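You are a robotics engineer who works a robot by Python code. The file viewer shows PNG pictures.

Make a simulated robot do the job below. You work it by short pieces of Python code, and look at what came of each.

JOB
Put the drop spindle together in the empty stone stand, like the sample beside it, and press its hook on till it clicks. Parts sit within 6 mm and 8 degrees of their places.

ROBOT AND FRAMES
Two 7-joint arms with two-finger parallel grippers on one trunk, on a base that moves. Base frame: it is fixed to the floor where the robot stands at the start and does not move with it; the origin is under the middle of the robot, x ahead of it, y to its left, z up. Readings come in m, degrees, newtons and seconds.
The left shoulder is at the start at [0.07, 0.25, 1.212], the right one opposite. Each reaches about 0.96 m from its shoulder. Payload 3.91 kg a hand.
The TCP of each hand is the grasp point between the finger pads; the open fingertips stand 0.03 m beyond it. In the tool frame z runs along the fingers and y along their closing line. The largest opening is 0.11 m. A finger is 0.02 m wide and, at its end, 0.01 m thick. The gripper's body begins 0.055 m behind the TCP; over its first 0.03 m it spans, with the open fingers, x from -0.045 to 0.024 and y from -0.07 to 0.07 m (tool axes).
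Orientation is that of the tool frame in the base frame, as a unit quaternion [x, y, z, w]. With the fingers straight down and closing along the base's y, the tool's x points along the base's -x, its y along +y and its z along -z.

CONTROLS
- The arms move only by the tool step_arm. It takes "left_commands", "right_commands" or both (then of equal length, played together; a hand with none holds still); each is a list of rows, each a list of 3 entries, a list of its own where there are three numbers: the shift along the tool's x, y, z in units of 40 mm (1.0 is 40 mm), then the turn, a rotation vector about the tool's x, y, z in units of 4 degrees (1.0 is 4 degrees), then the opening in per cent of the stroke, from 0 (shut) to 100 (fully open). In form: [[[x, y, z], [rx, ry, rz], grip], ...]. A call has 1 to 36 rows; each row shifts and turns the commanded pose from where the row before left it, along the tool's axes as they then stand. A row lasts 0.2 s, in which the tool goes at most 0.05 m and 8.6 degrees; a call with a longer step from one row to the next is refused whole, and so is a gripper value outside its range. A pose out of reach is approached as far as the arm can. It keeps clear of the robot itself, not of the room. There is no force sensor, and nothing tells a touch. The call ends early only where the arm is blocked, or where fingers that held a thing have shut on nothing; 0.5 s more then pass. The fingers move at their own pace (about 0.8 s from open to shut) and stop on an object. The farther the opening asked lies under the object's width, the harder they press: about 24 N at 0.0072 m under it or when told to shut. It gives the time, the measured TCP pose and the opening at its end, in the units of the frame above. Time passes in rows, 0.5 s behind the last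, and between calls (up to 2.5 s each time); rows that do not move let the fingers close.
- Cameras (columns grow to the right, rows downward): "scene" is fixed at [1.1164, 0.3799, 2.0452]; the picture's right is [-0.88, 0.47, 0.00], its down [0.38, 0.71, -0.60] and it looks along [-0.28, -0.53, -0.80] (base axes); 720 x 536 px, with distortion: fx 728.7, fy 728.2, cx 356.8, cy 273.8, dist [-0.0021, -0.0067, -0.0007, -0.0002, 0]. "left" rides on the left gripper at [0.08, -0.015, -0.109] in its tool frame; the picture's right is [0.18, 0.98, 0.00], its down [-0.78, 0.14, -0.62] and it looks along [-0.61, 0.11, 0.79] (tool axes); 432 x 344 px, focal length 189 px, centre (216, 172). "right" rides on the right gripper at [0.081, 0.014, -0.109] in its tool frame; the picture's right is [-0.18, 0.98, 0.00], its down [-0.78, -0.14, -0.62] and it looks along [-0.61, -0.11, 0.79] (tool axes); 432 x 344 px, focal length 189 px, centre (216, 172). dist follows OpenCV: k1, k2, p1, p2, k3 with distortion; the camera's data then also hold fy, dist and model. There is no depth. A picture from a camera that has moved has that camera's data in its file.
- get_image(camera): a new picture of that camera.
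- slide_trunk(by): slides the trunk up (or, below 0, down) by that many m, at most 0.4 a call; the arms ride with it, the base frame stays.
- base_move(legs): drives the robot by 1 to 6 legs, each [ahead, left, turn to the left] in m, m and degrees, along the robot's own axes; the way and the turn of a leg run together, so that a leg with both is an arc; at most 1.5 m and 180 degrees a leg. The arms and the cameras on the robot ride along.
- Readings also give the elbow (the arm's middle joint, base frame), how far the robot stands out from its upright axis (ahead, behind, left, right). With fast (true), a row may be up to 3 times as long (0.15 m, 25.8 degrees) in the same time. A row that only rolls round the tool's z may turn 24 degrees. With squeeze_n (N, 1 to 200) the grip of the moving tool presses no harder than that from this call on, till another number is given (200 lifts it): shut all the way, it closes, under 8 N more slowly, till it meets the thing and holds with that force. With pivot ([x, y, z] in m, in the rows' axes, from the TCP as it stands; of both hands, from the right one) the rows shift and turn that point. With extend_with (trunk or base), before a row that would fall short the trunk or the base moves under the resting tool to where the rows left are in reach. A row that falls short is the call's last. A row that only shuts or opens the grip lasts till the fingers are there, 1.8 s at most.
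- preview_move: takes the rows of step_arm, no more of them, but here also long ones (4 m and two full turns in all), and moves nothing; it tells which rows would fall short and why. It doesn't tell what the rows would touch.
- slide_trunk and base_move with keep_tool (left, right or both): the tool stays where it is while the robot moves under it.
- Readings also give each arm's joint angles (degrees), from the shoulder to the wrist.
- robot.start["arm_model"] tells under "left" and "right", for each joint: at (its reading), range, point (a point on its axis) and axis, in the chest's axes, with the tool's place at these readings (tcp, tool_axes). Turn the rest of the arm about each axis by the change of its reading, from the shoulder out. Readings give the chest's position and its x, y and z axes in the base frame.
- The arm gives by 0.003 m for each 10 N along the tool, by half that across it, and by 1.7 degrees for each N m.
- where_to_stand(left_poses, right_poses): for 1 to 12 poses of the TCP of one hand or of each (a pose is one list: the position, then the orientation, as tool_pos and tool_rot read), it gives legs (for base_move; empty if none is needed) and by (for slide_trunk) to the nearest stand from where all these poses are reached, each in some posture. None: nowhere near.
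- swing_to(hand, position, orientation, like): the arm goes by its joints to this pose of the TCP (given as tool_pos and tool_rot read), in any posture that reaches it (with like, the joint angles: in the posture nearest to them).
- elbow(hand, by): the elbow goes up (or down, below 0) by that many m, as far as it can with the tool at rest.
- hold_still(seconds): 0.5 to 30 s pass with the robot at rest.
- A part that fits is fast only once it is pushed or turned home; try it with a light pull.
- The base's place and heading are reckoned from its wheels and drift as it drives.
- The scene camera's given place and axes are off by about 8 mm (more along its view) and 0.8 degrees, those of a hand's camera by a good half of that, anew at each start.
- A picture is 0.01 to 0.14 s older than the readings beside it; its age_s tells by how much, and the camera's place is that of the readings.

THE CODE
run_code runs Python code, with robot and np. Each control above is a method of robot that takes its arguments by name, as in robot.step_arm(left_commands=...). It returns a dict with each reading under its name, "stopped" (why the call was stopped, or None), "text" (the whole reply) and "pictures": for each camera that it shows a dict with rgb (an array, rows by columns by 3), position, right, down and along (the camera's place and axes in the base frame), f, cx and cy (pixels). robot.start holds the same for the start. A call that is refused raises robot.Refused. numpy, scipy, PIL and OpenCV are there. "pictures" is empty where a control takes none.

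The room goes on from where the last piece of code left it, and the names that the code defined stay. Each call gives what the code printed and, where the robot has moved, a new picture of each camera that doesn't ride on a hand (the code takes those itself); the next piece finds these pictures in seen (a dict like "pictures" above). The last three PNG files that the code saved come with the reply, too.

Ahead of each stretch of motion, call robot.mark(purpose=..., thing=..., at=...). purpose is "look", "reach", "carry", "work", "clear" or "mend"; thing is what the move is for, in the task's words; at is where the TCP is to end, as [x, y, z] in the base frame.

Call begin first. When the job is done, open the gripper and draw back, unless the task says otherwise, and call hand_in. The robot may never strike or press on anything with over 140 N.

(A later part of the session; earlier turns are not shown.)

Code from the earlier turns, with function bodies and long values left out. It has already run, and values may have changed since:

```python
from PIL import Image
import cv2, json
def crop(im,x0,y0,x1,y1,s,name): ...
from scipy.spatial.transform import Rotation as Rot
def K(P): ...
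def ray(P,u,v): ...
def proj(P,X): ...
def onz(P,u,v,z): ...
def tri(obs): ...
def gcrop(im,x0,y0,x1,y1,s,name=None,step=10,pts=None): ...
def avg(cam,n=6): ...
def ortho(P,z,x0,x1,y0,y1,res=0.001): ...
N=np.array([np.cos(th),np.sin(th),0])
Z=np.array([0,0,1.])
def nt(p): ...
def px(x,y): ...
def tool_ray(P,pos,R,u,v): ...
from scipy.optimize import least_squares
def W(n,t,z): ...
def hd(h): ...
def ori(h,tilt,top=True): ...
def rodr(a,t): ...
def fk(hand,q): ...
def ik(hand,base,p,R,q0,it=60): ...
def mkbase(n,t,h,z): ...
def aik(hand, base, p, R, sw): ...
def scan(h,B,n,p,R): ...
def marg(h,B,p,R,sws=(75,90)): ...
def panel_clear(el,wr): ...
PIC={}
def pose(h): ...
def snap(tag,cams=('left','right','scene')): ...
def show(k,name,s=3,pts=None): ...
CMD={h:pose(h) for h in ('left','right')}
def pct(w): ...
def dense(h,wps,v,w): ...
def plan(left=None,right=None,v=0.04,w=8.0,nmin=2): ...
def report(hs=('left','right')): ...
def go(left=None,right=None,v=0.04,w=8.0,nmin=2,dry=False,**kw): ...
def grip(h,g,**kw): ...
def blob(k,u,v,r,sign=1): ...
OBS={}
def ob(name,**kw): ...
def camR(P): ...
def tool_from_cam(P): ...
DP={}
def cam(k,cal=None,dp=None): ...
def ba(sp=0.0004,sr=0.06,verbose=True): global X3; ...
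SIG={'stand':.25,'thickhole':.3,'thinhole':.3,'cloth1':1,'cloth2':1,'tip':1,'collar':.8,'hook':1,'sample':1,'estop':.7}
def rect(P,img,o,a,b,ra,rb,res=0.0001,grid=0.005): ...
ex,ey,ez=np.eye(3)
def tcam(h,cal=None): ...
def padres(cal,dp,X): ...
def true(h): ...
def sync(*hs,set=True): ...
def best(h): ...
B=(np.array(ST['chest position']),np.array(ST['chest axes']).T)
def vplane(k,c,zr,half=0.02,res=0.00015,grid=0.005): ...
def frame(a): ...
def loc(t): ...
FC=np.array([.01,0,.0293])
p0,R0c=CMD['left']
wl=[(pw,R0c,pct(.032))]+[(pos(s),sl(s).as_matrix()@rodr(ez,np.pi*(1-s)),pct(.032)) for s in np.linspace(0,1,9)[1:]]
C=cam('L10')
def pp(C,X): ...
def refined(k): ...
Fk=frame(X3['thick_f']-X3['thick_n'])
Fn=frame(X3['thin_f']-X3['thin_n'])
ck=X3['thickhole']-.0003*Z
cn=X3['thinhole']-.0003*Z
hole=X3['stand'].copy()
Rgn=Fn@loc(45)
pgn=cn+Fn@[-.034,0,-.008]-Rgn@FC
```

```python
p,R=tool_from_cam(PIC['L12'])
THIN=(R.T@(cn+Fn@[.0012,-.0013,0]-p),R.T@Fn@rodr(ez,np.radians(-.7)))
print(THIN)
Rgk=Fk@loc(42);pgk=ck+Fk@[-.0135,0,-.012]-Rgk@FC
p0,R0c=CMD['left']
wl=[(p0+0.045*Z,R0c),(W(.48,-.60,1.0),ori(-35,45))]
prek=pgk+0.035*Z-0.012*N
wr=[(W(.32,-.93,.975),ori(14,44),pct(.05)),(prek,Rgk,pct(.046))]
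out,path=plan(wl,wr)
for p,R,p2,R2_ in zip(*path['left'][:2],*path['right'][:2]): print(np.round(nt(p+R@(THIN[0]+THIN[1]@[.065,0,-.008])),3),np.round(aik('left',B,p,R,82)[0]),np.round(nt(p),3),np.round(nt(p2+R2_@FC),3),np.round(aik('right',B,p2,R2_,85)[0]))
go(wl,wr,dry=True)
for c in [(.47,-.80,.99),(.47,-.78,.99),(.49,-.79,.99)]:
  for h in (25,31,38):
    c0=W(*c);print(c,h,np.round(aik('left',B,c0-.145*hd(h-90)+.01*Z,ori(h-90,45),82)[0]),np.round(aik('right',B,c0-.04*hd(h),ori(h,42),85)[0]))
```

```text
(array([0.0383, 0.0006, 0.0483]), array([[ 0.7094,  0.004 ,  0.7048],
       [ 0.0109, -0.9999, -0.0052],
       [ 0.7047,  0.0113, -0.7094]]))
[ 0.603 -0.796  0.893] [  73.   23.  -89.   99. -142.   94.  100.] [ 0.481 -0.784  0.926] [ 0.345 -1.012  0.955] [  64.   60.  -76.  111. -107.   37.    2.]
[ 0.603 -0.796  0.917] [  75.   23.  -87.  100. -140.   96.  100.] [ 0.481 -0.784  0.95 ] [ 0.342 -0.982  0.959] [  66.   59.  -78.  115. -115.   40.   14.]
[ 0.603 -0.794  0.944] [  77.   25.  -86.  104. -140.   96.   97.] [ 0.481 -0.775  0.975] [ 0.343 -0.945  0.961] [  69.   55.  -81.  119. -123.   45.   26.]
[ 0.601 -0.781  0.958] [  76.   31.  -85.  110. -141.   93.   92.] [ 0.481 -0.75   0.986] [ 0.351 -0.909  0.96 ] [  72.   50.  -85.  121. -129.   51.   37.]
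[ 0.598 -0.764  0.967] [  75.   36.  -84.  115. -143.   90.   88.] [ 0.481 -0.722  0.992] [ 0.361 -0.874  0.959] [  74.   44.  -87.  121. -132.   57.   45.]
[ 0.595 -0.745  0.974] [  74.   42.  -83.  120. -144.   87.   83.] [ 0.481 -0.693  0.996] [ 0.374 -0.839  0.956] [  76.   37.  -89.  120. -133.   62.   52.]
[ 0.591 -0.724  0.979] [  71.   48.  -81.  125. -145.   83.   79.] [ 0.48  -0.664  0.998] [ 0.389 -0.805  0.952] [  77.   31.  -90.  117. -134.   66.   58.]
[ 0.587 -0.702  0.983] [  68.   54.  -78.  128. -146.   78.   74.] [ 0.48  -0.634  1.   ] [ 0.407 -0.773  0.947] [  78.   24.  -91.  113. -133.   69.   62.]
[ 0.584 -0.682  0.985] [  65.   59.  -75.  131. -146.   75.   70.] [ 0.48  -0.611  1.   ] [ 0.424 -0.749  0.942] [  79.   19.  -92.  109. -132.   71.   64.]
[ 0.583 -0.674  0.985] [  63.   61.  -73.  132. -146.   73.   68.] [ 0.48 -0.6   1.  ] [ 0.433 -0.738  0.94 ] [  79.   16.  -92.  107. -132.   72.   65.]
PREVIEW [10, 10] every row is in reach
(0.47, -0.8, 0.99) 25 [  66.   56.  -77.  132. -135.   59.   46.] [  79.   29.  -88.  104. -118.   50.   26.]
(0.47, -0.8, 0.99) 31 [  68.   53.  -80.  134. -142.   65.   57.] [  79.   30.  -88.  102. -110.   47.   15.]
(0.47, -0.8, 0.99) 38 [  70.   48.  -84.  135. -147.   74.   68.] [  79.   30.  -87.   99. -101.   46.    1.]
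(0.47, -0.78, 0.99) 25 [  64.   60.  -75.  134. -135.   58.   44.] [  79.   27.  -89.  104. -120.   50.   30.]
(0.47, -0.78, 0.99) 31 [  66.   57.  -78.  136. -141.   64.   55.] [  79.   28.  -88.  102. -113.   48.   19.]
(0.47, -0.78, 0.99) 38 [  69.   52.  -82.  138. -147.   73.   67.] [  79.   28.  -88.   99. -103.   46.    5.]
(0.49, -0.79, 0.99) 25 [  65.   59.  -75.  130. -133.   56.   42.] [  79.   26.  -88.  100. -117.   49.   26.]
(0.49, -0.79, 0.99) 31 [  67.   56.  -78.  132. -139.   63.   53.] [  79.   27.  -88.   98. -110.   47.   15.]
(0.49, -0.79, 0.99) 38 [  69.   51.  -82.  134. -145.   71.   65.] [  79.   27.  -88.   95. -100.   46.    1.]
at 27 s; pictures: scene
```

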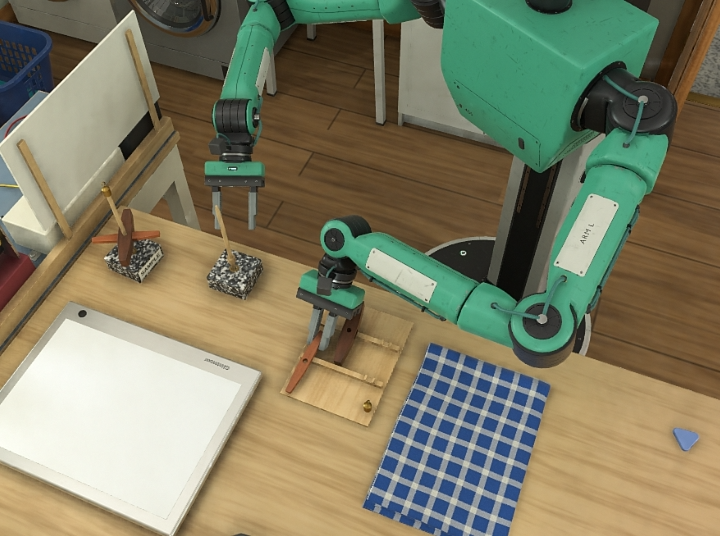

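```python
prek=pgk+0.042*Z-0.012*N
wr=[(W(.32,-.93,.982),ori(14,44),pct(.05)),(prek,Rgk,pct(.046))]
robot.mark(purpose='reach',thing='thick arm of the spindle',at=pgk.tolist())
if go(wl,wr,v=0.035):
    snap('13');sync('left','right',set=False);show('R13','a.png');show('L13','c.png')
    p,R=tool_from_cam(PIC['L13']);c=p+R@THIN[0];F=R@THIN[1]
    Image.fromarray(np.vstack([rect(cam(k),PIC[k]['rgb'],c,F[:,0],-F[:,1],(-.075,.075),(-.022,.022),res=.00012) for k,c,F in (('R13',ck,Fk),('L13',c,F),('R13',c,F))])).save('b.png')
```

```text
left nt [ 0.4816 -0.5997  1.0009] err mm [1.6 0.3 0.9] deg [0.13 0.13 0.02] w 0.0143 q [74.0, 61.8, -85.8, 132.0, -144.9, 70.7, 73.0] el [ 0.41 -0.15  1.16]
right nt [ 0.4092 -0.7394  0.9643] err mm [ 1.1 -0.3 -1.3] deg [-0.09 -0.11 -0.05] w 0.0471 q [62.9, 14.3, -74.3, 107.4, -140.3, 84.7, 52.3] el [ 0.09 -1.03  1.04]
t 30.7 stopped None chest [0.258, -0.4865, 1.2106] [0.2553, -0.4849, 10.3]
sync left [ 0.4803 -0.6003  1.0015] [ 0.32 -0.31  1.5 ] [0.09 0.13 0.09]
sync right [ 0.4079 -0.7408  0.9644] [-0.27 -1.74 -1.2 ] [ 0.01 -0.07  0.11]
at 31 s; pictures: scene, a.png, c.png, b.png
```

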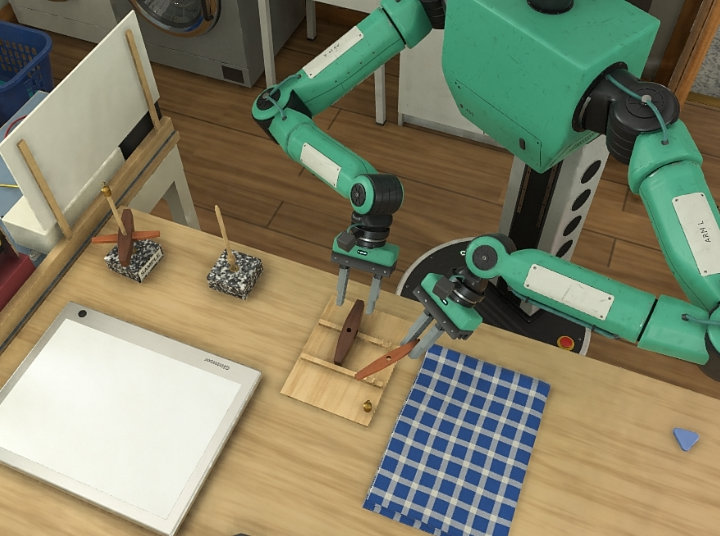

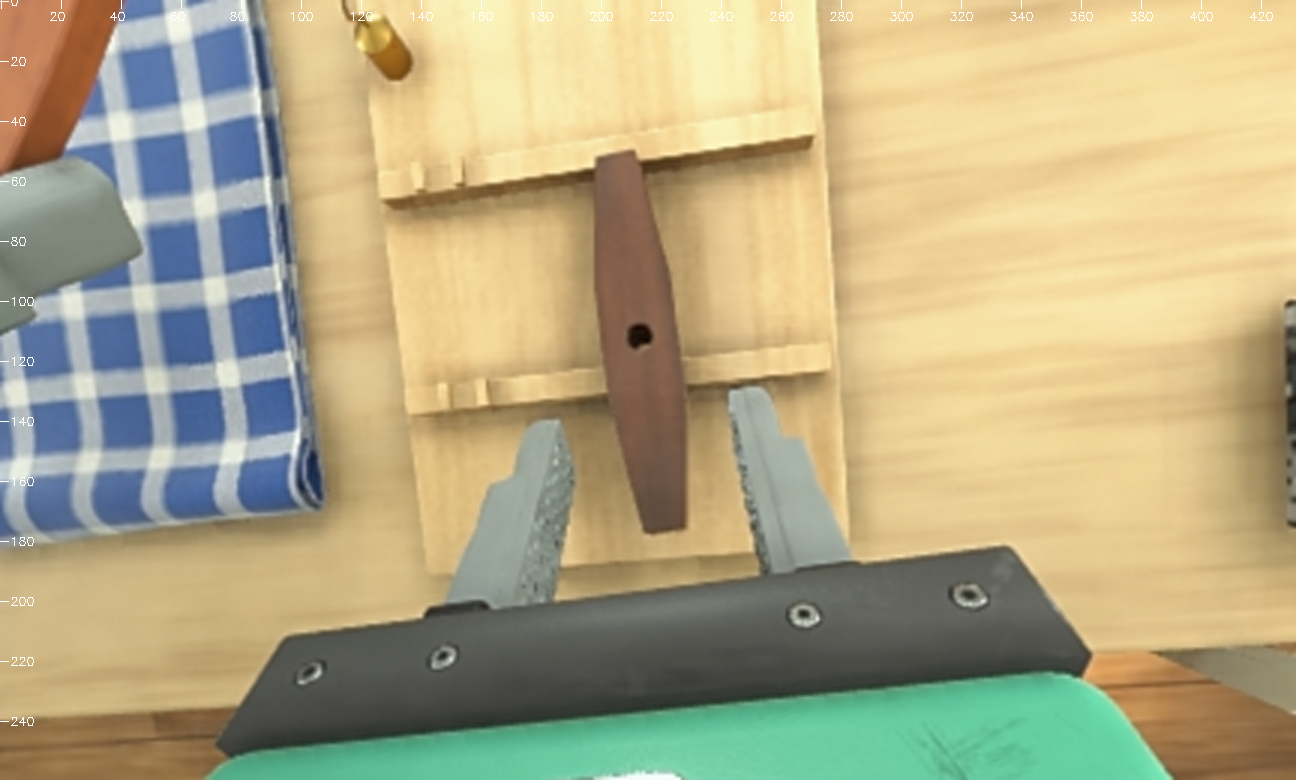

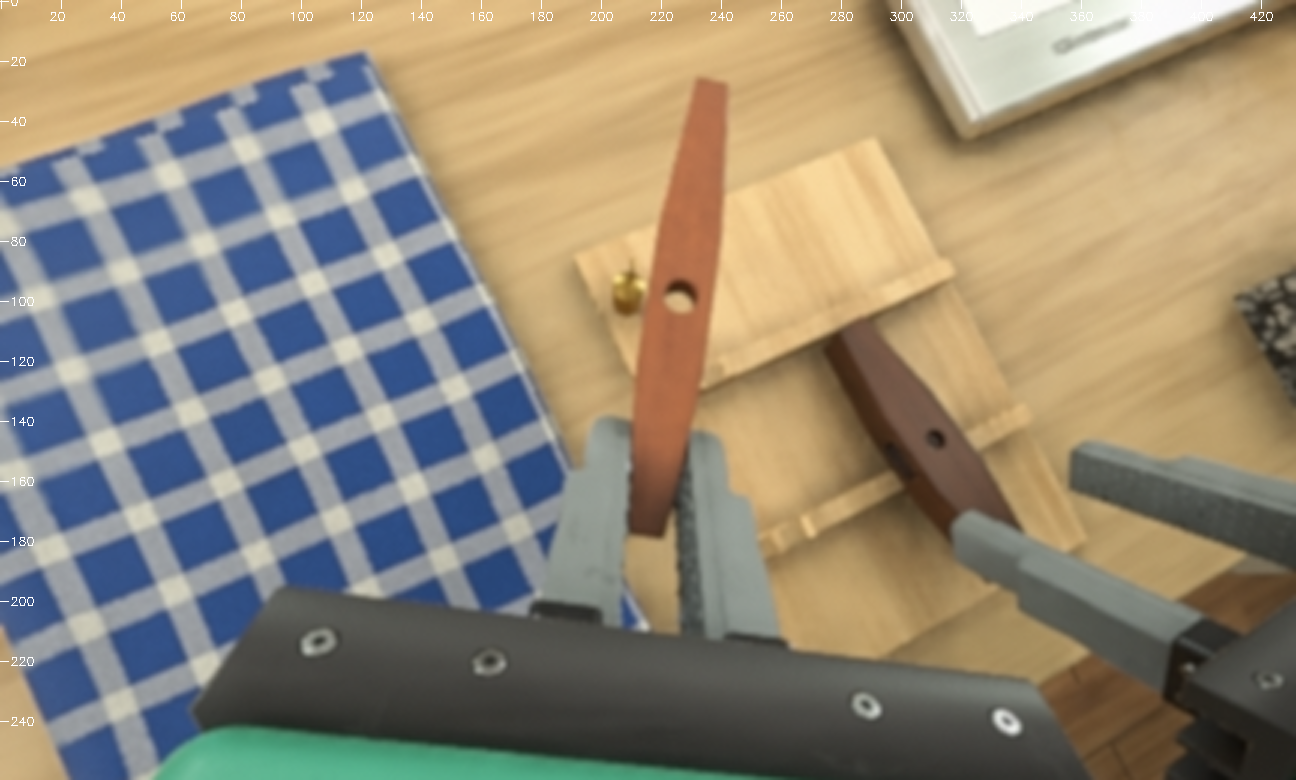

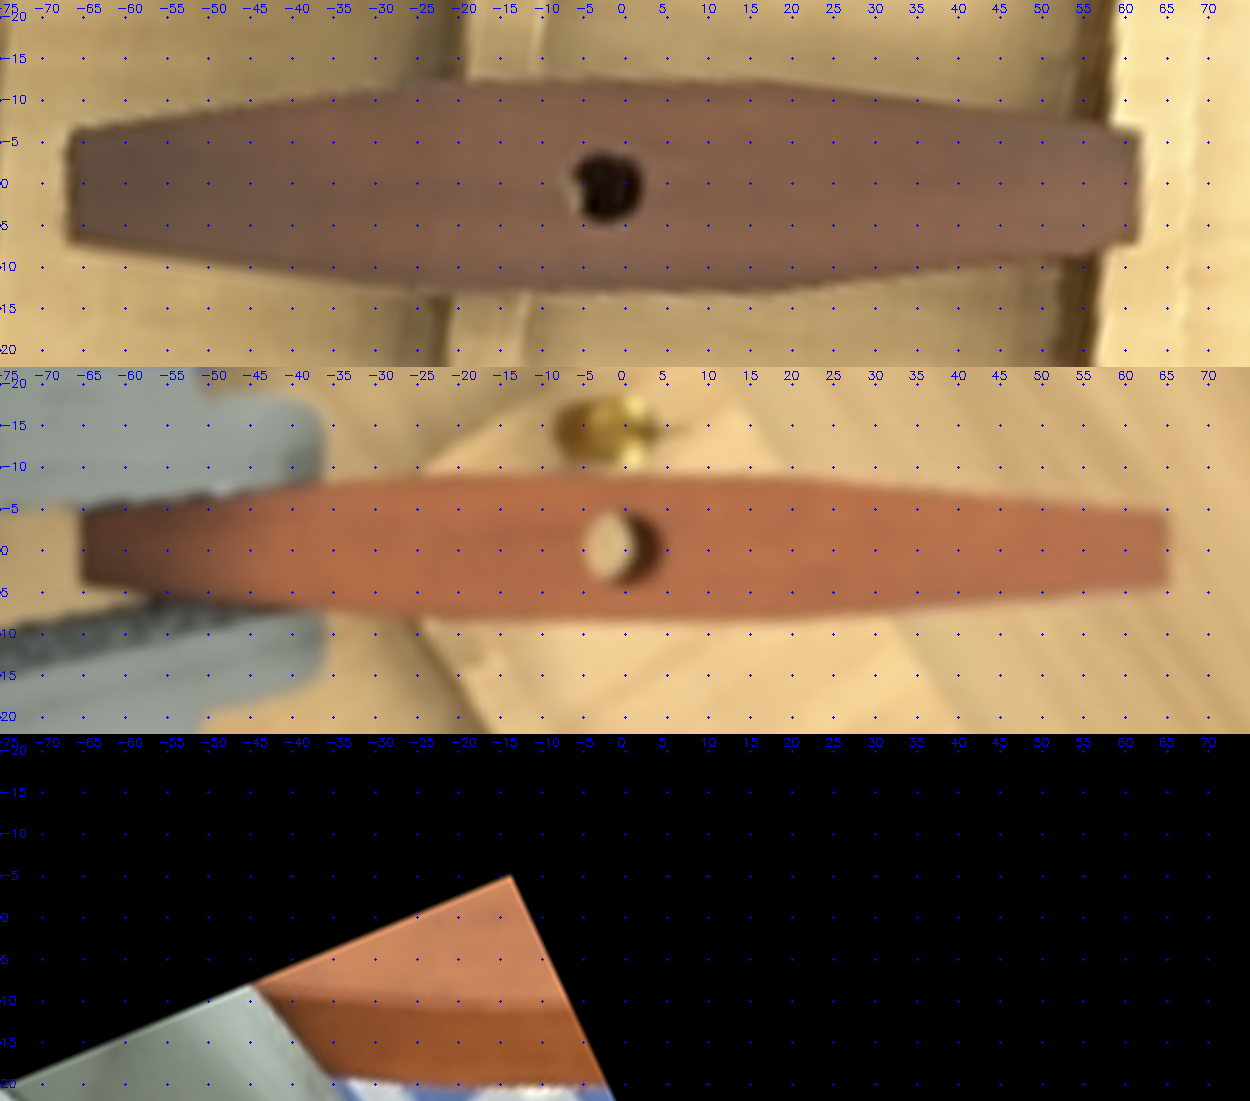

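```python
C=cam('R13')
ob('thickhole',R13=pp(C,ck+Fk@[-.0023,-.0005,0]),L13=blob('L13',311.5,146,5));ob('thick_f',R13=pp(C,ck+Fk@[.0619,-.0005,0]));ob('thick_n',R13=pp(C,ck+Fk@[-.0671,-.0004,0]))
ob('c2',R13=(142,191));ob('c3',L13=(191,85.5));ob('c4',L13=(291.7,45.7));ob('c1',L13=(362,179.5))
ba(sp=0.0008,sr=0.08,verbose=False)
Fk=frame(X3['thick_f']-X3['thick_n']);ck=X3['thickhole'].copy();hole=X3['stand'].copy()
print(nt(ck),nt(refined('R13')[0]),{n:{k:np.round(proj(cam(k),X3[n])[0]-v,1).tolist() for k,v in OBS[n].items() if '13' in k} for n in X3})
Rgk=Fk@loc(42);pgk=ck+Fk@[-.0138,0,-.0122]-Rgk@FC
CMD['right']=refined('R13')
if go(right=[(pgk,Rgk,pct(.040))],v=0.02):
    snap('14');sync('right',set=False)
    Image.fromarray(np.vstack([rect(cam('R14'),PIC['R14']['rgb'],ck,Fk[:,0],-Fk[:,1],(-.075,.075),(-.03,.03),res=.00012),rect(cam('R14'),PIC['R14']['rgb'],ck-.012*Fk[:,2],Fk[:,0],-Fk[:,1],(-.075,.075),(-.03,.03),res=.00012)])).save('b.png')
```

```text
left [ 0.3 -3.4 -0.8 -1.9 -5.5 -4. ] +- [0.3 0.5 0.5 2.  1.7 1.5]
right [ 0.8  2.7 -3.9 -4.1 -1.4 -2. ] +- [0.4 0.6 0.6 2.5 2.  1.6]
scene [-22.1  -6.4  -2.7  -7.3  -9.9  11.8] +- [5.5 6.  4.  4.3 4.  2.3]
base [11.1 -6.6 -7.1] +- [2.1 4.8 5.5]
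cost 37.7154156366708 156
[ 0.4594 -0.7379  0.9148] [ 0.4092 -0.7406  0.9648] {'stand': {}, 'thickhole': {'R13': [-0.0, -0.3], 'L13': [-0.1, 0.3]}, 'thinhole': {}, 'c1': {'L13': [-0.1, -0.3]}, 'c2': {'R13': [-0.0, 0.6]}, 'c3': {'L13': [0.1, -0.1]}, 's_nl': {}, 's_nr': {}, 's_fr': {}, 's_fl': {}, 's_nlb': {}, 'thick_n': {'R13': [-0.0, -0.2]}, 'thick_f': {'R13': [0.0, 0.1]}, 'thin_n': {}, 'thin_f': {}, 'tip': {}, 'collar': {}, 'cloth1': {}, 'cloth2': {}, 'estop': {}, 'hook': {}, 'sample': {}, 'c4': {'L13': [-0.1, -0.2]}}
right nt [ 0.4195 -0.739   0.9246] err mm [0.  0.4 0.8] deg [-0.07  0.18  0.16] w 0.0399 q [60.3, 13.8, -76.4, 103.5, -143.2, 80.5, 51.3] el [ 0.09 -1.02  1.02]
t 31.9 stopped None chest [0.2579, -0.4864, 1.2106] [0.2553, -0.4849, 10.3]
sync right [ 0.4184 -0.7402  0.9243] [-1.06 -0.85  0.55] [-0.16  0.17  0.15]
at 32 s; pictures: scene, b.png
```

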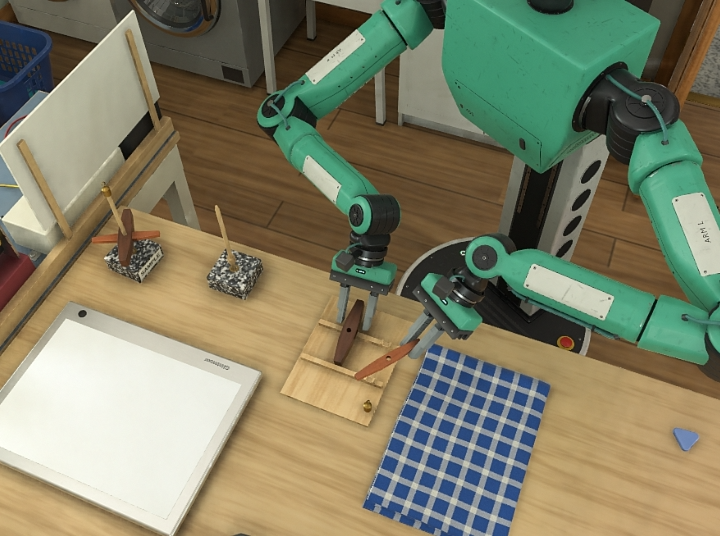

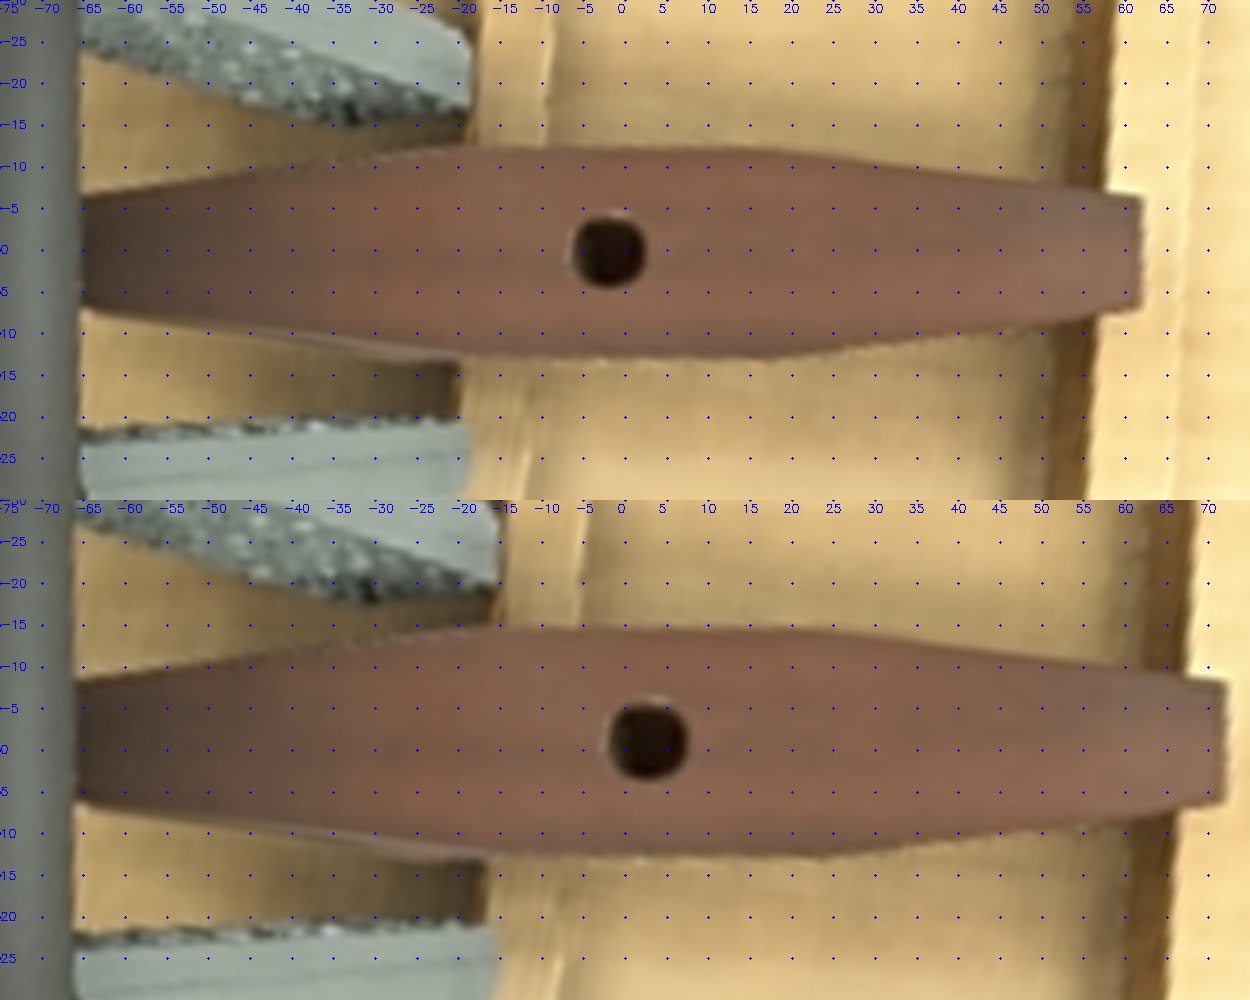

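```python
p,R=tool_from_cam(PIC['R14'])
THICK=(R.T@(ck+Fk@[-.002,-.0002,0]-p),R.T@Fk)
grip('right',0)
snap('15')
def inhand(k,part,half=.022,res=.00012): return rect(tcam(PIC[k]['cam']),PIC[k]['rgb'],part[0],part[1][:,0],-part[1][:,1],(-.075,.075),(-half,half),res=res)
print(THICK)
Image.fromarray(np.vstack([inhand('R14',THICK),inhand('R15',THICK)])).save('b.png')
def hand_for(part,c,F):
    R=F@part[1].T;return c-R@part[0],R
Cx=W(.48,-.80,1.0);HK=28
Fk1=frame(hd(HK));Fn1=frame(hd(HK-90))
p0,R0c=CMD['right']
wr=[(p0+.035*Z,R0c),hand_for(THICK,Cx,Fk1)]
wl=[hand_for(THIN,W(.455,-.655,.997),frame(hd(-52))),hand_for(THIN,Cx-.006*Z-(.065+.013+.010)*Fn1[:,0],Fn1)]
out,path=plan(wl,wr,v=.03,w=6)
from scipy.spatial.distance import cdist
line=np.linspace(-.065,.065,27)[:,None]*ex
for p,R,p2,R2_ in zip(*path['left'][:2],*path['right'][:2]):
    A=p+(THIN[0]+(line-.004*ez)@THIN[1].T)@R.T;Bk=p2+(THICK[0]+(line-.01*ez)@THICK[1].T)@R2_.T
    Fg=p2+(np.linspace(-.06,.02,9)[:,None]*ez-.02*ey)@R2_.T
    print(np.round(nt(A[-1]),3),round(cdist(A,Bk).min(),3),round(cdist(A,Fg).min(),3),np.round(aik('left',B,p,R,88)[0]))
go(wl,wr,v=.03,w=6,dry=True)
```

```text
right nt [ 0.4184 -0.7387  0.9247] err mm [-1.   0.7  0.9] deg [-0.18  0.45  0.02] w 0.0251 q [60.3, 13.8, -76.4, 103.6, -143.2, 80.6, 51.2] el [ 0.08 -1.02  1.02]
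t 32.5 stopped None chest [0.2579, -0.4865, 1.2106] [0.2553, -0.4849, 10.3]
(array([ 0.0276, -0.0005,  0.0291]), array([[ 0.7452,  0.0036,  0.6668],
       [ 0.0022, -1.    ,  0.003 ],
       [ 0.6668, -0.0007, -0.7452]]))
[ 0.573 -0.673  0.99 ] 0.117 0.141 [  74.   63.  -86.  133. -145.   70.   72.]
[ 0.55  -0.676  0.991] 0.092 0.123 [  73.   64.  -85.  136. -145.   68.   70.]
[ 0.525 -0.685  0.992] 0.064 0.1 [  72.   65.  -85.  138. -144.   66.   66.]
[ 0.503 -0.699  0.993] 0.05 0.08 [  72.   65.  -85.  139. -143.   64.   63.]
[ 0.484 -0.721  0.993] 0.037 0.058 [  73.   63.  -86.  138. -142.   62.   60.]
[ 0.474 -0.748  0.992] 0.026 0.04 [  75.   60.  -88.  136. -140.   60.   58.]
[ 0.47  -0.77   0.991] 0.023 0.03 [  76.   57.  -89.  134. -139.   59.   57.]
[ 0.469 -0.78   0.99 ] 0.023 0.027 [  77.   56.  -89.  133. -138.   58.   56.]
PREVIEW [8, 8] every row is in reach
at 33 s; pictures: scene, b.png
```

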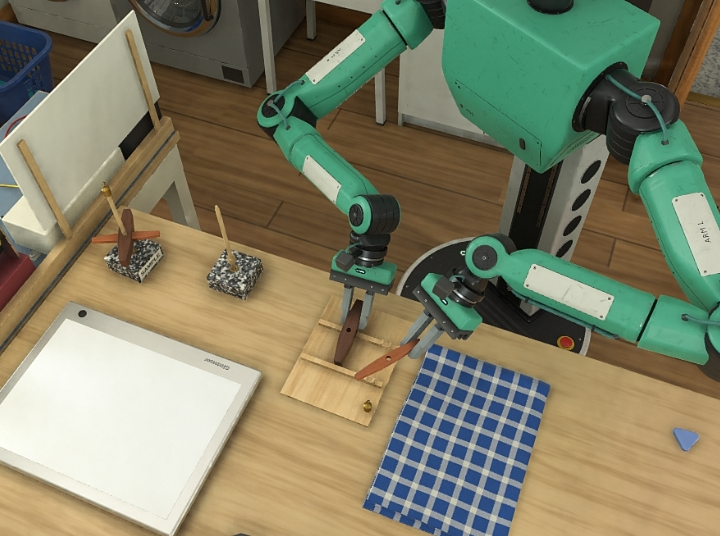

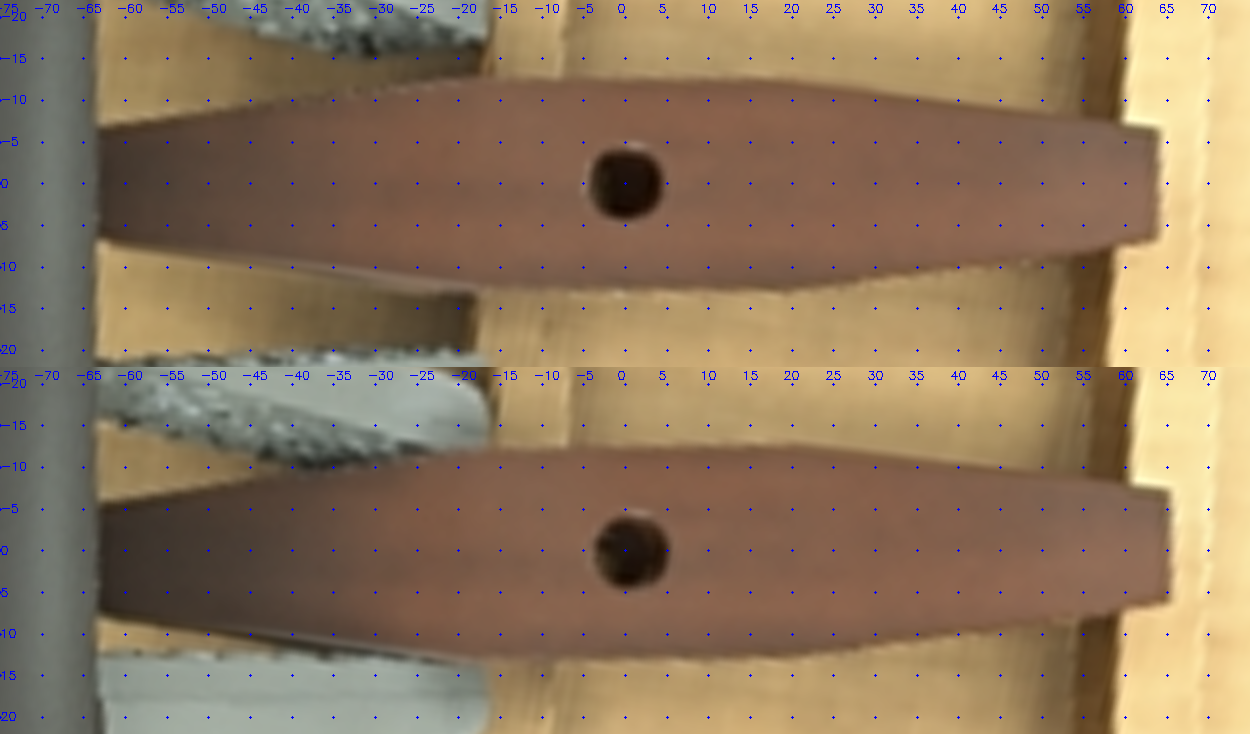

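```python
THICK=(THICK[0]+THICK[1]@[.0009,-.0002,0],THICK[1]@rodr(ez,np.radians(.6)))
wr=[(p0+.035*Z,R0c),hand_for(THICK,Cx,Fk1)]
robot.mark(purpose='carry',thing='thin arm to the slot of the thick arm',at=wl[-1][0].tolist())
if go(wl,wr,v=.025,w=6):
    snap('16');sync('left','right',set=False);show('R16','a.png');show('L16','c.png')
    gcrop(PIC['S16']['rgb'],270,250,420,360,8,'b.png')
```

```text
left nt [ 0.4113 -0.6667  1.0014] err mm [1.5 1.6 0.2] deg [ 0.07  0.47 -0.03] w 0.0143 q [75.6, 56.2, -87.4, 133.0, -137.6, 58.9, 55.2] el [ 0.43 -0.19  1.15]
right nt [ 0.4446 -0.8184  1.0039] err mm [0.7 0.8 0.6] deg [ 0.09  0.01 -0.05] w 0.0251 q [66.1, 25.9, -69.2, 102.1, -119.4, 62.5, 14.2] el [ 0.04 -1.1   1.07]
t 34.5 stopped None chest [0.2596, -0.4888, 1.2129] [0.2553, -0.4849, 10.3]
sync left [ 0.4117 -0.6695  1.0022] [ 1.82 -1.26  0.96] [0.11 0.47 0.1 ]
sync right [ 0.4431 -0.8186  1.0031] [-0.82  0.55 -0.2 ] [0.13 0.01 0.04]
at 35 s; pictures: scene, a.png, c.png, b.png
```

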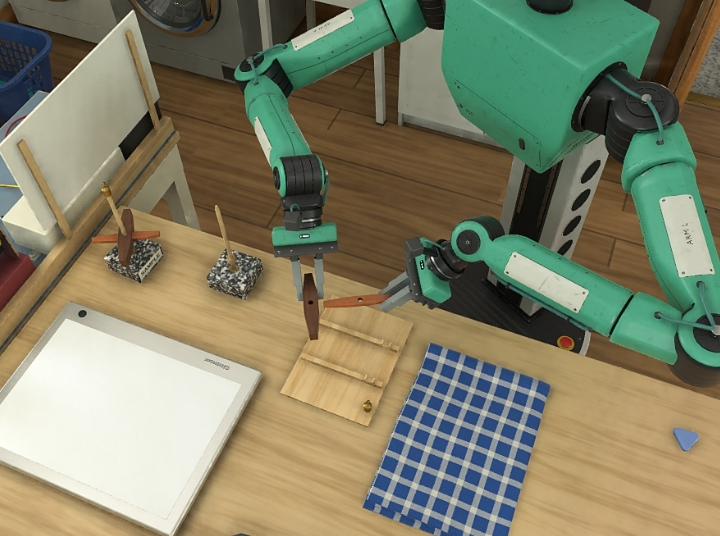

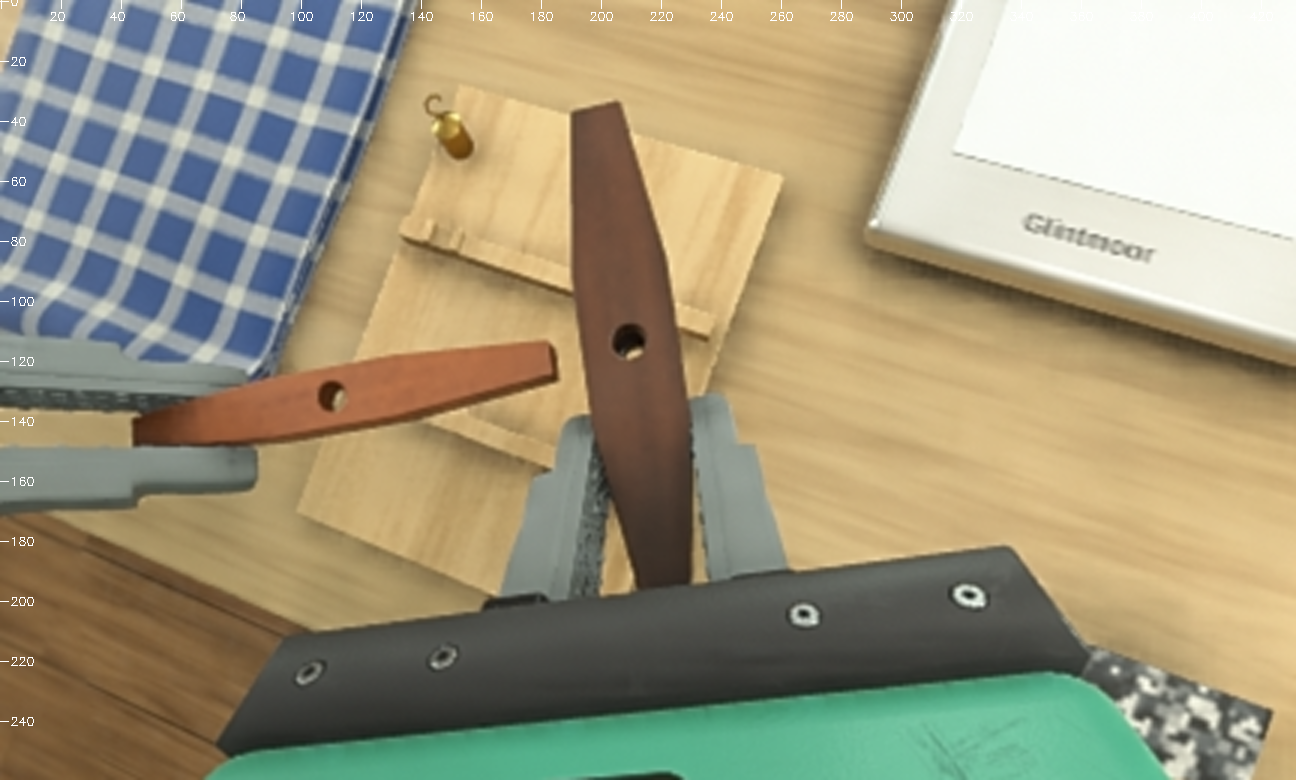

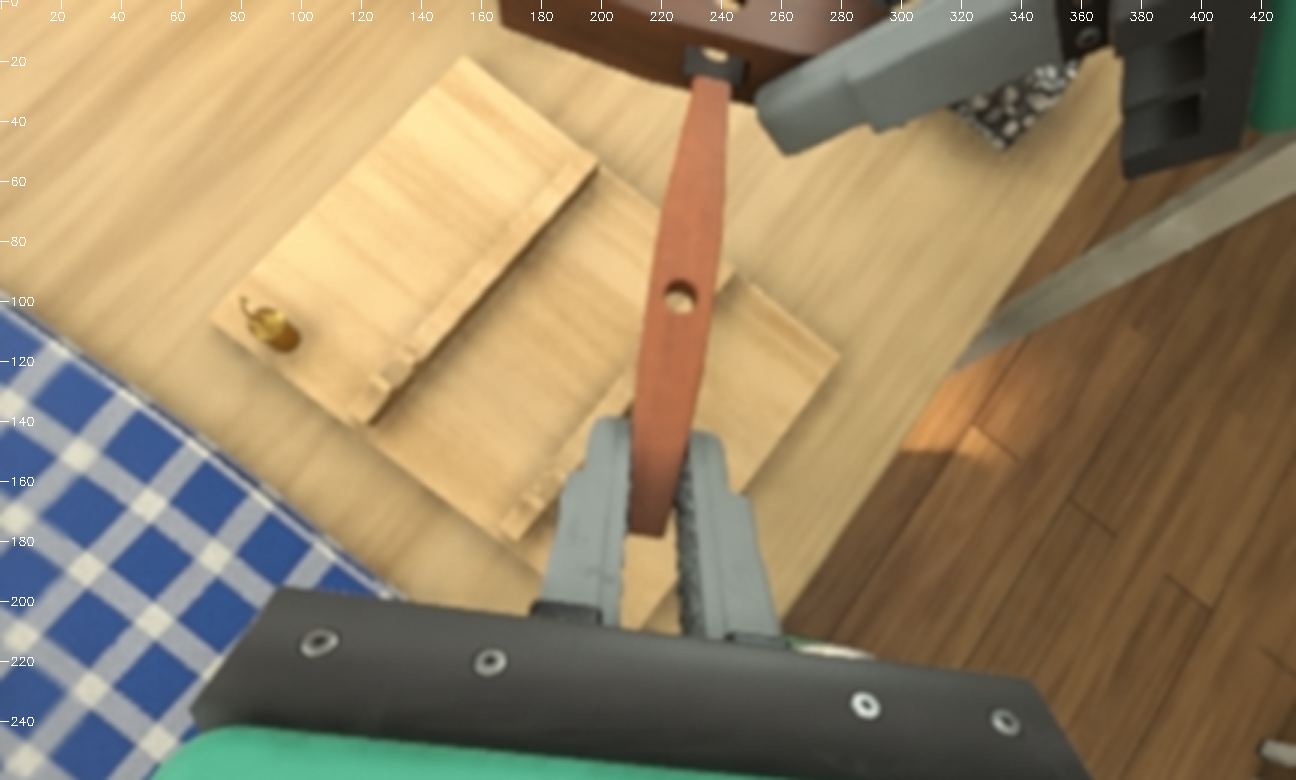

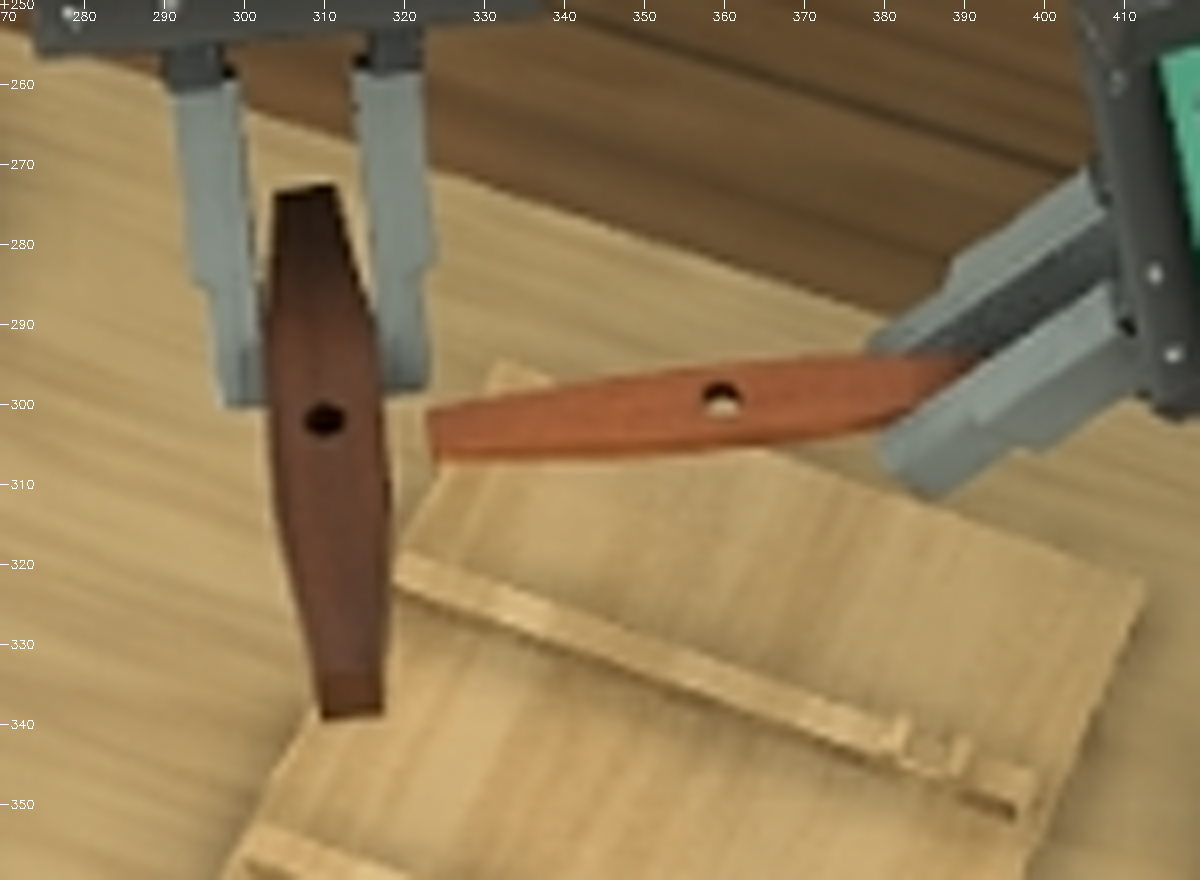

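```python
from scipy.ndimage import map_coordinates, gaussian_filter1d
DIM0=dict(Lk=.065,wk=.013,ek=.0068,hk=.020,mk=.020,Ln=.065,wn=.00875,en=.0048,hn=.008,mn=.020,sw=.00925,sh=.0045,r=.0045)
def outline(D,s):
    L,w,e,m=D['L'+s],D['w'+s],D['e'+s],D['m'+s]
    return np.array([[L,-e],[L,e],[m,w],[-m,w],[-L,e],[-L,-e],[-m,-w],[m,-w]])
def prism(D,s,c,F):
    O=outline(D,s);E=np.roll(O,-1,0)-O;n=np.c_[E[:,1],-E[:,0]];n/=np.linalg.norm(n,axis=1)[:,None]
    A=np.vstack([np.c_[n,np.zeros(8)],ez,-ez]);b=np.r_[(n*O).sum(1),0,D['h'+s]];A=A@F.T
    return A,b+A@c
def box(p,R,lo,hi):
    A=np.vstack([np.eye(3),-np.eye(3)])@R.T;return A,np.r_[hi,-np.array(lo)]+A@p
def handboxes(p,R,w):
    return [box(p,R,[-.01,w/2,-.06],[.01,w/2+.013,.03]),box(p,R,[-.01,-w/2-.013,-.06],[.01,-w/2,.03]),box(p,R,[-.024,-.055,-.12],[.024,.055,-.055])]
def hidden(o,X,body,mg):
    A,b=body;num=b+mg-A@o;den=(X-o)@A.T
    with np.errstate(divide='ignore',invalid='ignore'): t=num/den
    t0=np.where(den<0,t,-np.inf).max(1);t1=np.where(den>0,t,np.inf).min(1)
    return (t0<t1)&(t0<1)&(t1>0)
def epts(D,s,kind,i,f):
    if kind in 'tb':
        O=outline(D,s);a,b=O[i],O[(i+1)%8];z=0 if kind=='t' else -D['h'+s]
        return np.c_[a+f[:,None]*(b-a),np.full(len(f),z)]
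    if kind=='h': return np.c_[D['r']*np.cos(2*np.pi*f),D['r']*np.sin(2*np.pi*f),0*f]
    if kind=='s':
        zc=-D['hk']/2;Q=np.array([[-1,1],[1,1],[1,-1],[-1,-1]])*[D['sw'],D['sh']];q=Q[i]+f[:,None]*(Q[(i+1)%4]-Q[i])
        return np.c_[q[:,0],np.full(len(f),D['wk']),zc+q[:,1]]
def find_edges(k,C,D,poses,rng=2.5,holes='kn',slot=True):
    img=PIC[k]['rgb'].astype(float);o=C['position'];out=[]
    hb=sum([handboxes(*PIC[k]['poses'][h],PIC[k]['w'][h]) for h in ('left','right')],[])
    for s,(c,F) in poses.items():
        A,b=prism(D,s,c,F);facing=(A@o-b)>0;items=[]
        for i in range(8):
            O=outline(D,s);ln=np.linalg.norm(O[i]-O[(i+1)%8]);f=np.linspace(.0022/ln,1-.0022/ln,max(5,int(ln/.0015)))
            if facing[i]:
                items.append(('b',i,f,1))
                a=proj(C,c+epts(D,s,'t',i,f)@F.T);bb=proj(C,c+epts(D,s,'b',i,f)@F.T);t=a[-1]-a[0];t/=np.linalg.norm(t)
                if abs((a-bb)[0]@[t[1],-t[0]])>5: items.append(('t',i,f,0))
            else: items.append(('t',i,f,1))
        if s in holes: items.append(('h',0,np.arange(20)/20,0))
        if s=='k' and slot and (A[2]@o-b[2])>.05: items+=[('s',i,np.linspace(.2,.8,10 if i%2==0 else 4),0) for i in range(4)]
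        for kind,i,f,sil in items:
            X=c+epts(D,s,kind,i,f)@F.T;X2=c+epts(D,s,kind,i,f+.001)@F.T
            ok=np.ones(len(f),bool)
            for bd in hb: ok&=~hidden(o,X,bd,.003)
            for s2 in poses:
                if s2!=s: ok&=~hidden(o,X,prism(D,s2,*poses[s2]),.0018)
            uv=proj(C,X);t=proj(C,X2)-uv;t/=np.linalg.norm(t,axis=1)[:,None];n=np.c_[-t[:,1],t[:,0]]
            ok&=(uv[:,0]>4)&(uv[:,1]>4)&(uv[:,0]<img.shape[1]-5)&(uv[:,1]<img.shape[0]-5)
            ss=np.arange(-rng-2,rng+2.01,.1);keep=[];meas=[]
            for j in np.where(ok)[0]:
                pr=0
                for dt in (-.6,0,.6):
                    q=uv[j]+ss[:,None]*n[j]+dt*t[j];pr=pr+np.array([map_coordinates(img[...,ch],[q[:,1],q[:,0]],order=1) for ch in range(3)])/3
                g=np.linalg.norm(gaussian_filter1d(pr,5,axis=1,order=1),axis=0)*10
                m=np.abs(ss)<=rng;jj=np.argmax(g*m)
                if g[jj]>7 and abs(ss[jj])<rng-.15: keep.append(j);meas.append(uv[j]+ss[jj]*n[j])
            if keep: out.append((k,s,kind,i,f[keep],np.array(meas),n[keep],sil))
    return out
DK=list(DIM0)
def fitparts(ks,poses,D=None,dsig=.0005,its=3,rng0=3,camsig=(.001,.002),psig=(.003,.03),**kw):
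    D=dict(D or DIM0);ss=list(poses);nP=6*len(ss);nC=7*len(ks)
    def un(x):
        P={s:(poses[s][0]+x[6*i:6*i+3],poses[s][1]@cv2.Rodrigues(x[6*i+3:6*i+6])[0]) for i,s in enumerate(ss)}
        Cs={k:cam(k,dp={k:x[nP+7*i:nP+7*i+6]}) for i,k in enumerate(ks)};bias={k:x[nP+7*i+6]*1000 for i,k in enumerate(ks)}
        return P,Cs,{n:D[n]+x[nP+nC+i] for i,n in enumerate(DK)},bias
    sg=np.r_[np.tile([psig[0]]*3+[psig[1]]*3,len(ss)),np.concatenate([[camsig[0]]*3+[camsig[1] if k[0]!='S' else .0003]*3+[.0002] for k in ks]),[dsig]*len(DK)]
    x=np.zeros(len(sg))
    for it in range(its):
        P,Cs,DD,_=un(x);E=sum([find_edges(k,Cs[k],DD,P,rng=rng0 if it==0 else 1.5,**kw) for k in ks],[])
        def f(x):
            P,Cs,DD,bias=un(x)
            return np.concatenate([(((proj(Cs[k],P[s][0]+epts(DD,s,kind,i,ff)@P[s][1].T)-m)*n).sum(1)+sil*bias[k])/.25 for k,s,kind,i,ff,m,n,sil in E]+[x/sg])
        sol=least_squares(f,x,x_scale=.001,loss='soft_l1');x=sol.x
    P,Cs,DD,bias=un(x);cov=np.linalg.inv(sol.jac.T@sol.jac)
    print('rms px',.25*np.sqrt(np.mean(sol.fun**2)),len(sol.fun),'dims',{n:round(v*1000,2) for n,v in DD.items()},'bias',{k:round(v,2) for k,v in bias.items()})
    print('cam d',np.round(1000*x[nP:nP+nC].reshape(-1,7),1))
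    if len(ss)==2:
        def rel(x):
            P=un(x)[0];(c,F),(c2,F2)=P['k'],P['n'];DD=un(x)[2]
            mid=lambda a:F.T@(c2+F2@[a,0,-DD['hn']/2]-c)+[0,0,DD['hk']/2]
            return np.r_[1000*mid(DD['Ln']),1000*mid(0),np.degrees(Rot.from_matrix(F.T@F2@rodr(ez,np.pi/2)).as_rotvec())]
        r0=rel(x);J=np.array([(rel(x+1e-6*e)-r0)/1e-6 for e in np.eye(len(x))]).T
        print('tip, centre in slot frame (mm), rot(deg):',np.round(r0,2),'\n +-',np.round(np.sqrt(np.diag(J@cov@J.T)),2))
    for s in ss: print(s,nt(P[s][0]),'moved',np.round(1000*nt(P[s][0]-poses[s][0]),1),np.round(np.degrees(Rot.from_matrix(poses[s][1].T@P[s][1]).as_rotvec()),2))
    return P,Cs,DD,E
def overlay(k,box_,s,fit):
    P,Cs,DD,E=fit;x0,y0,x1,y1=box_;im=gcrop(PIC[k]['rgb'],*box_,s)
    for kk,sx,kind,i,ff,m,n,sil in E:
        if kk!=k: continue
        for q,mm in zip(proj(Cs[k],P[sx][0]+epts(DD,sx,kind,i,ff)@P[sx][1].T),m):
            cv2.circle(im,(int((mm[0]-x0+.5)*s),int((mm[1]-y0+.5)*s)),1,(255,255,0),-1);cv2.circle(im,(int((q[0]-x0+.5)*s),int((q[1]-y0+.5)*s)),1,(0,255,255),-1)
    return im
def held(k,part):
    p,R=tool_from_cam(PIC[k]);return p+R@part[0],R@part[1]
f16=fitparts(['L16','R16','S16'],{'k':held('R16',THICK),'n':held('L16',THIN)})
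Image.fromarray(overlay('L16',(160,0,290,110),9,f16)).save('a.png');Image.fromarray(overlay('R16',(60,25,250,160),7,f16)).save('b.png')
```

```text
rms px 0.22305931522507405 893 dims {'Lk': np.float64(64.65), 'wk': np.float64(12.86), 'ek': np.float64(6.87), 'hk': np.float64(19.77), 'mk': np.float64(19.32), 'Ln': np.float64(64.51), 'wn': np.float64(8.76), 'en': np.float64(4.7), 'hn': np.float64(7.79), 'mn': np.float64(20.36), 'sw': np.float64(9.42), 'sh': np.float64(4.82), 'r': np.float64(4.28)} bias {'L16': np.float64(0.16), 'R16': np.float64(-0.14), 'S16': np.float64(-0.08)}
cam d [[ 0.   0.5 -0.2 -5.6  0.7 -0.3  0.2]
 [ 0.5 -0.   0.1 -0.3 -0.6 -2.4 -0.1]
 [-0.1  0.  -0.1 -0.  -0.   0.1 -0.1]]
tip, centre in slot frame (mm), rot(deg): [ 1.05 22.32  1.43  1.22 86.83  1.17 -0.23  2.55 -0.15] 
 +- [0.08 0.16 0.17 0.11 0.19 0.31 0.2  0.55 0.06]
k [ 0.4796 -0.7996  0.9991] moved [ 0.4 -0.1 -0.7] [ 0.12 -0.27  0.16]
n [ 0.4398 -0.7223  0.9947] moved [-0.7  1.2  0.1] [-1.87 -0.3  -0.06]
at 35 s; pictures: a.png, b.png
```

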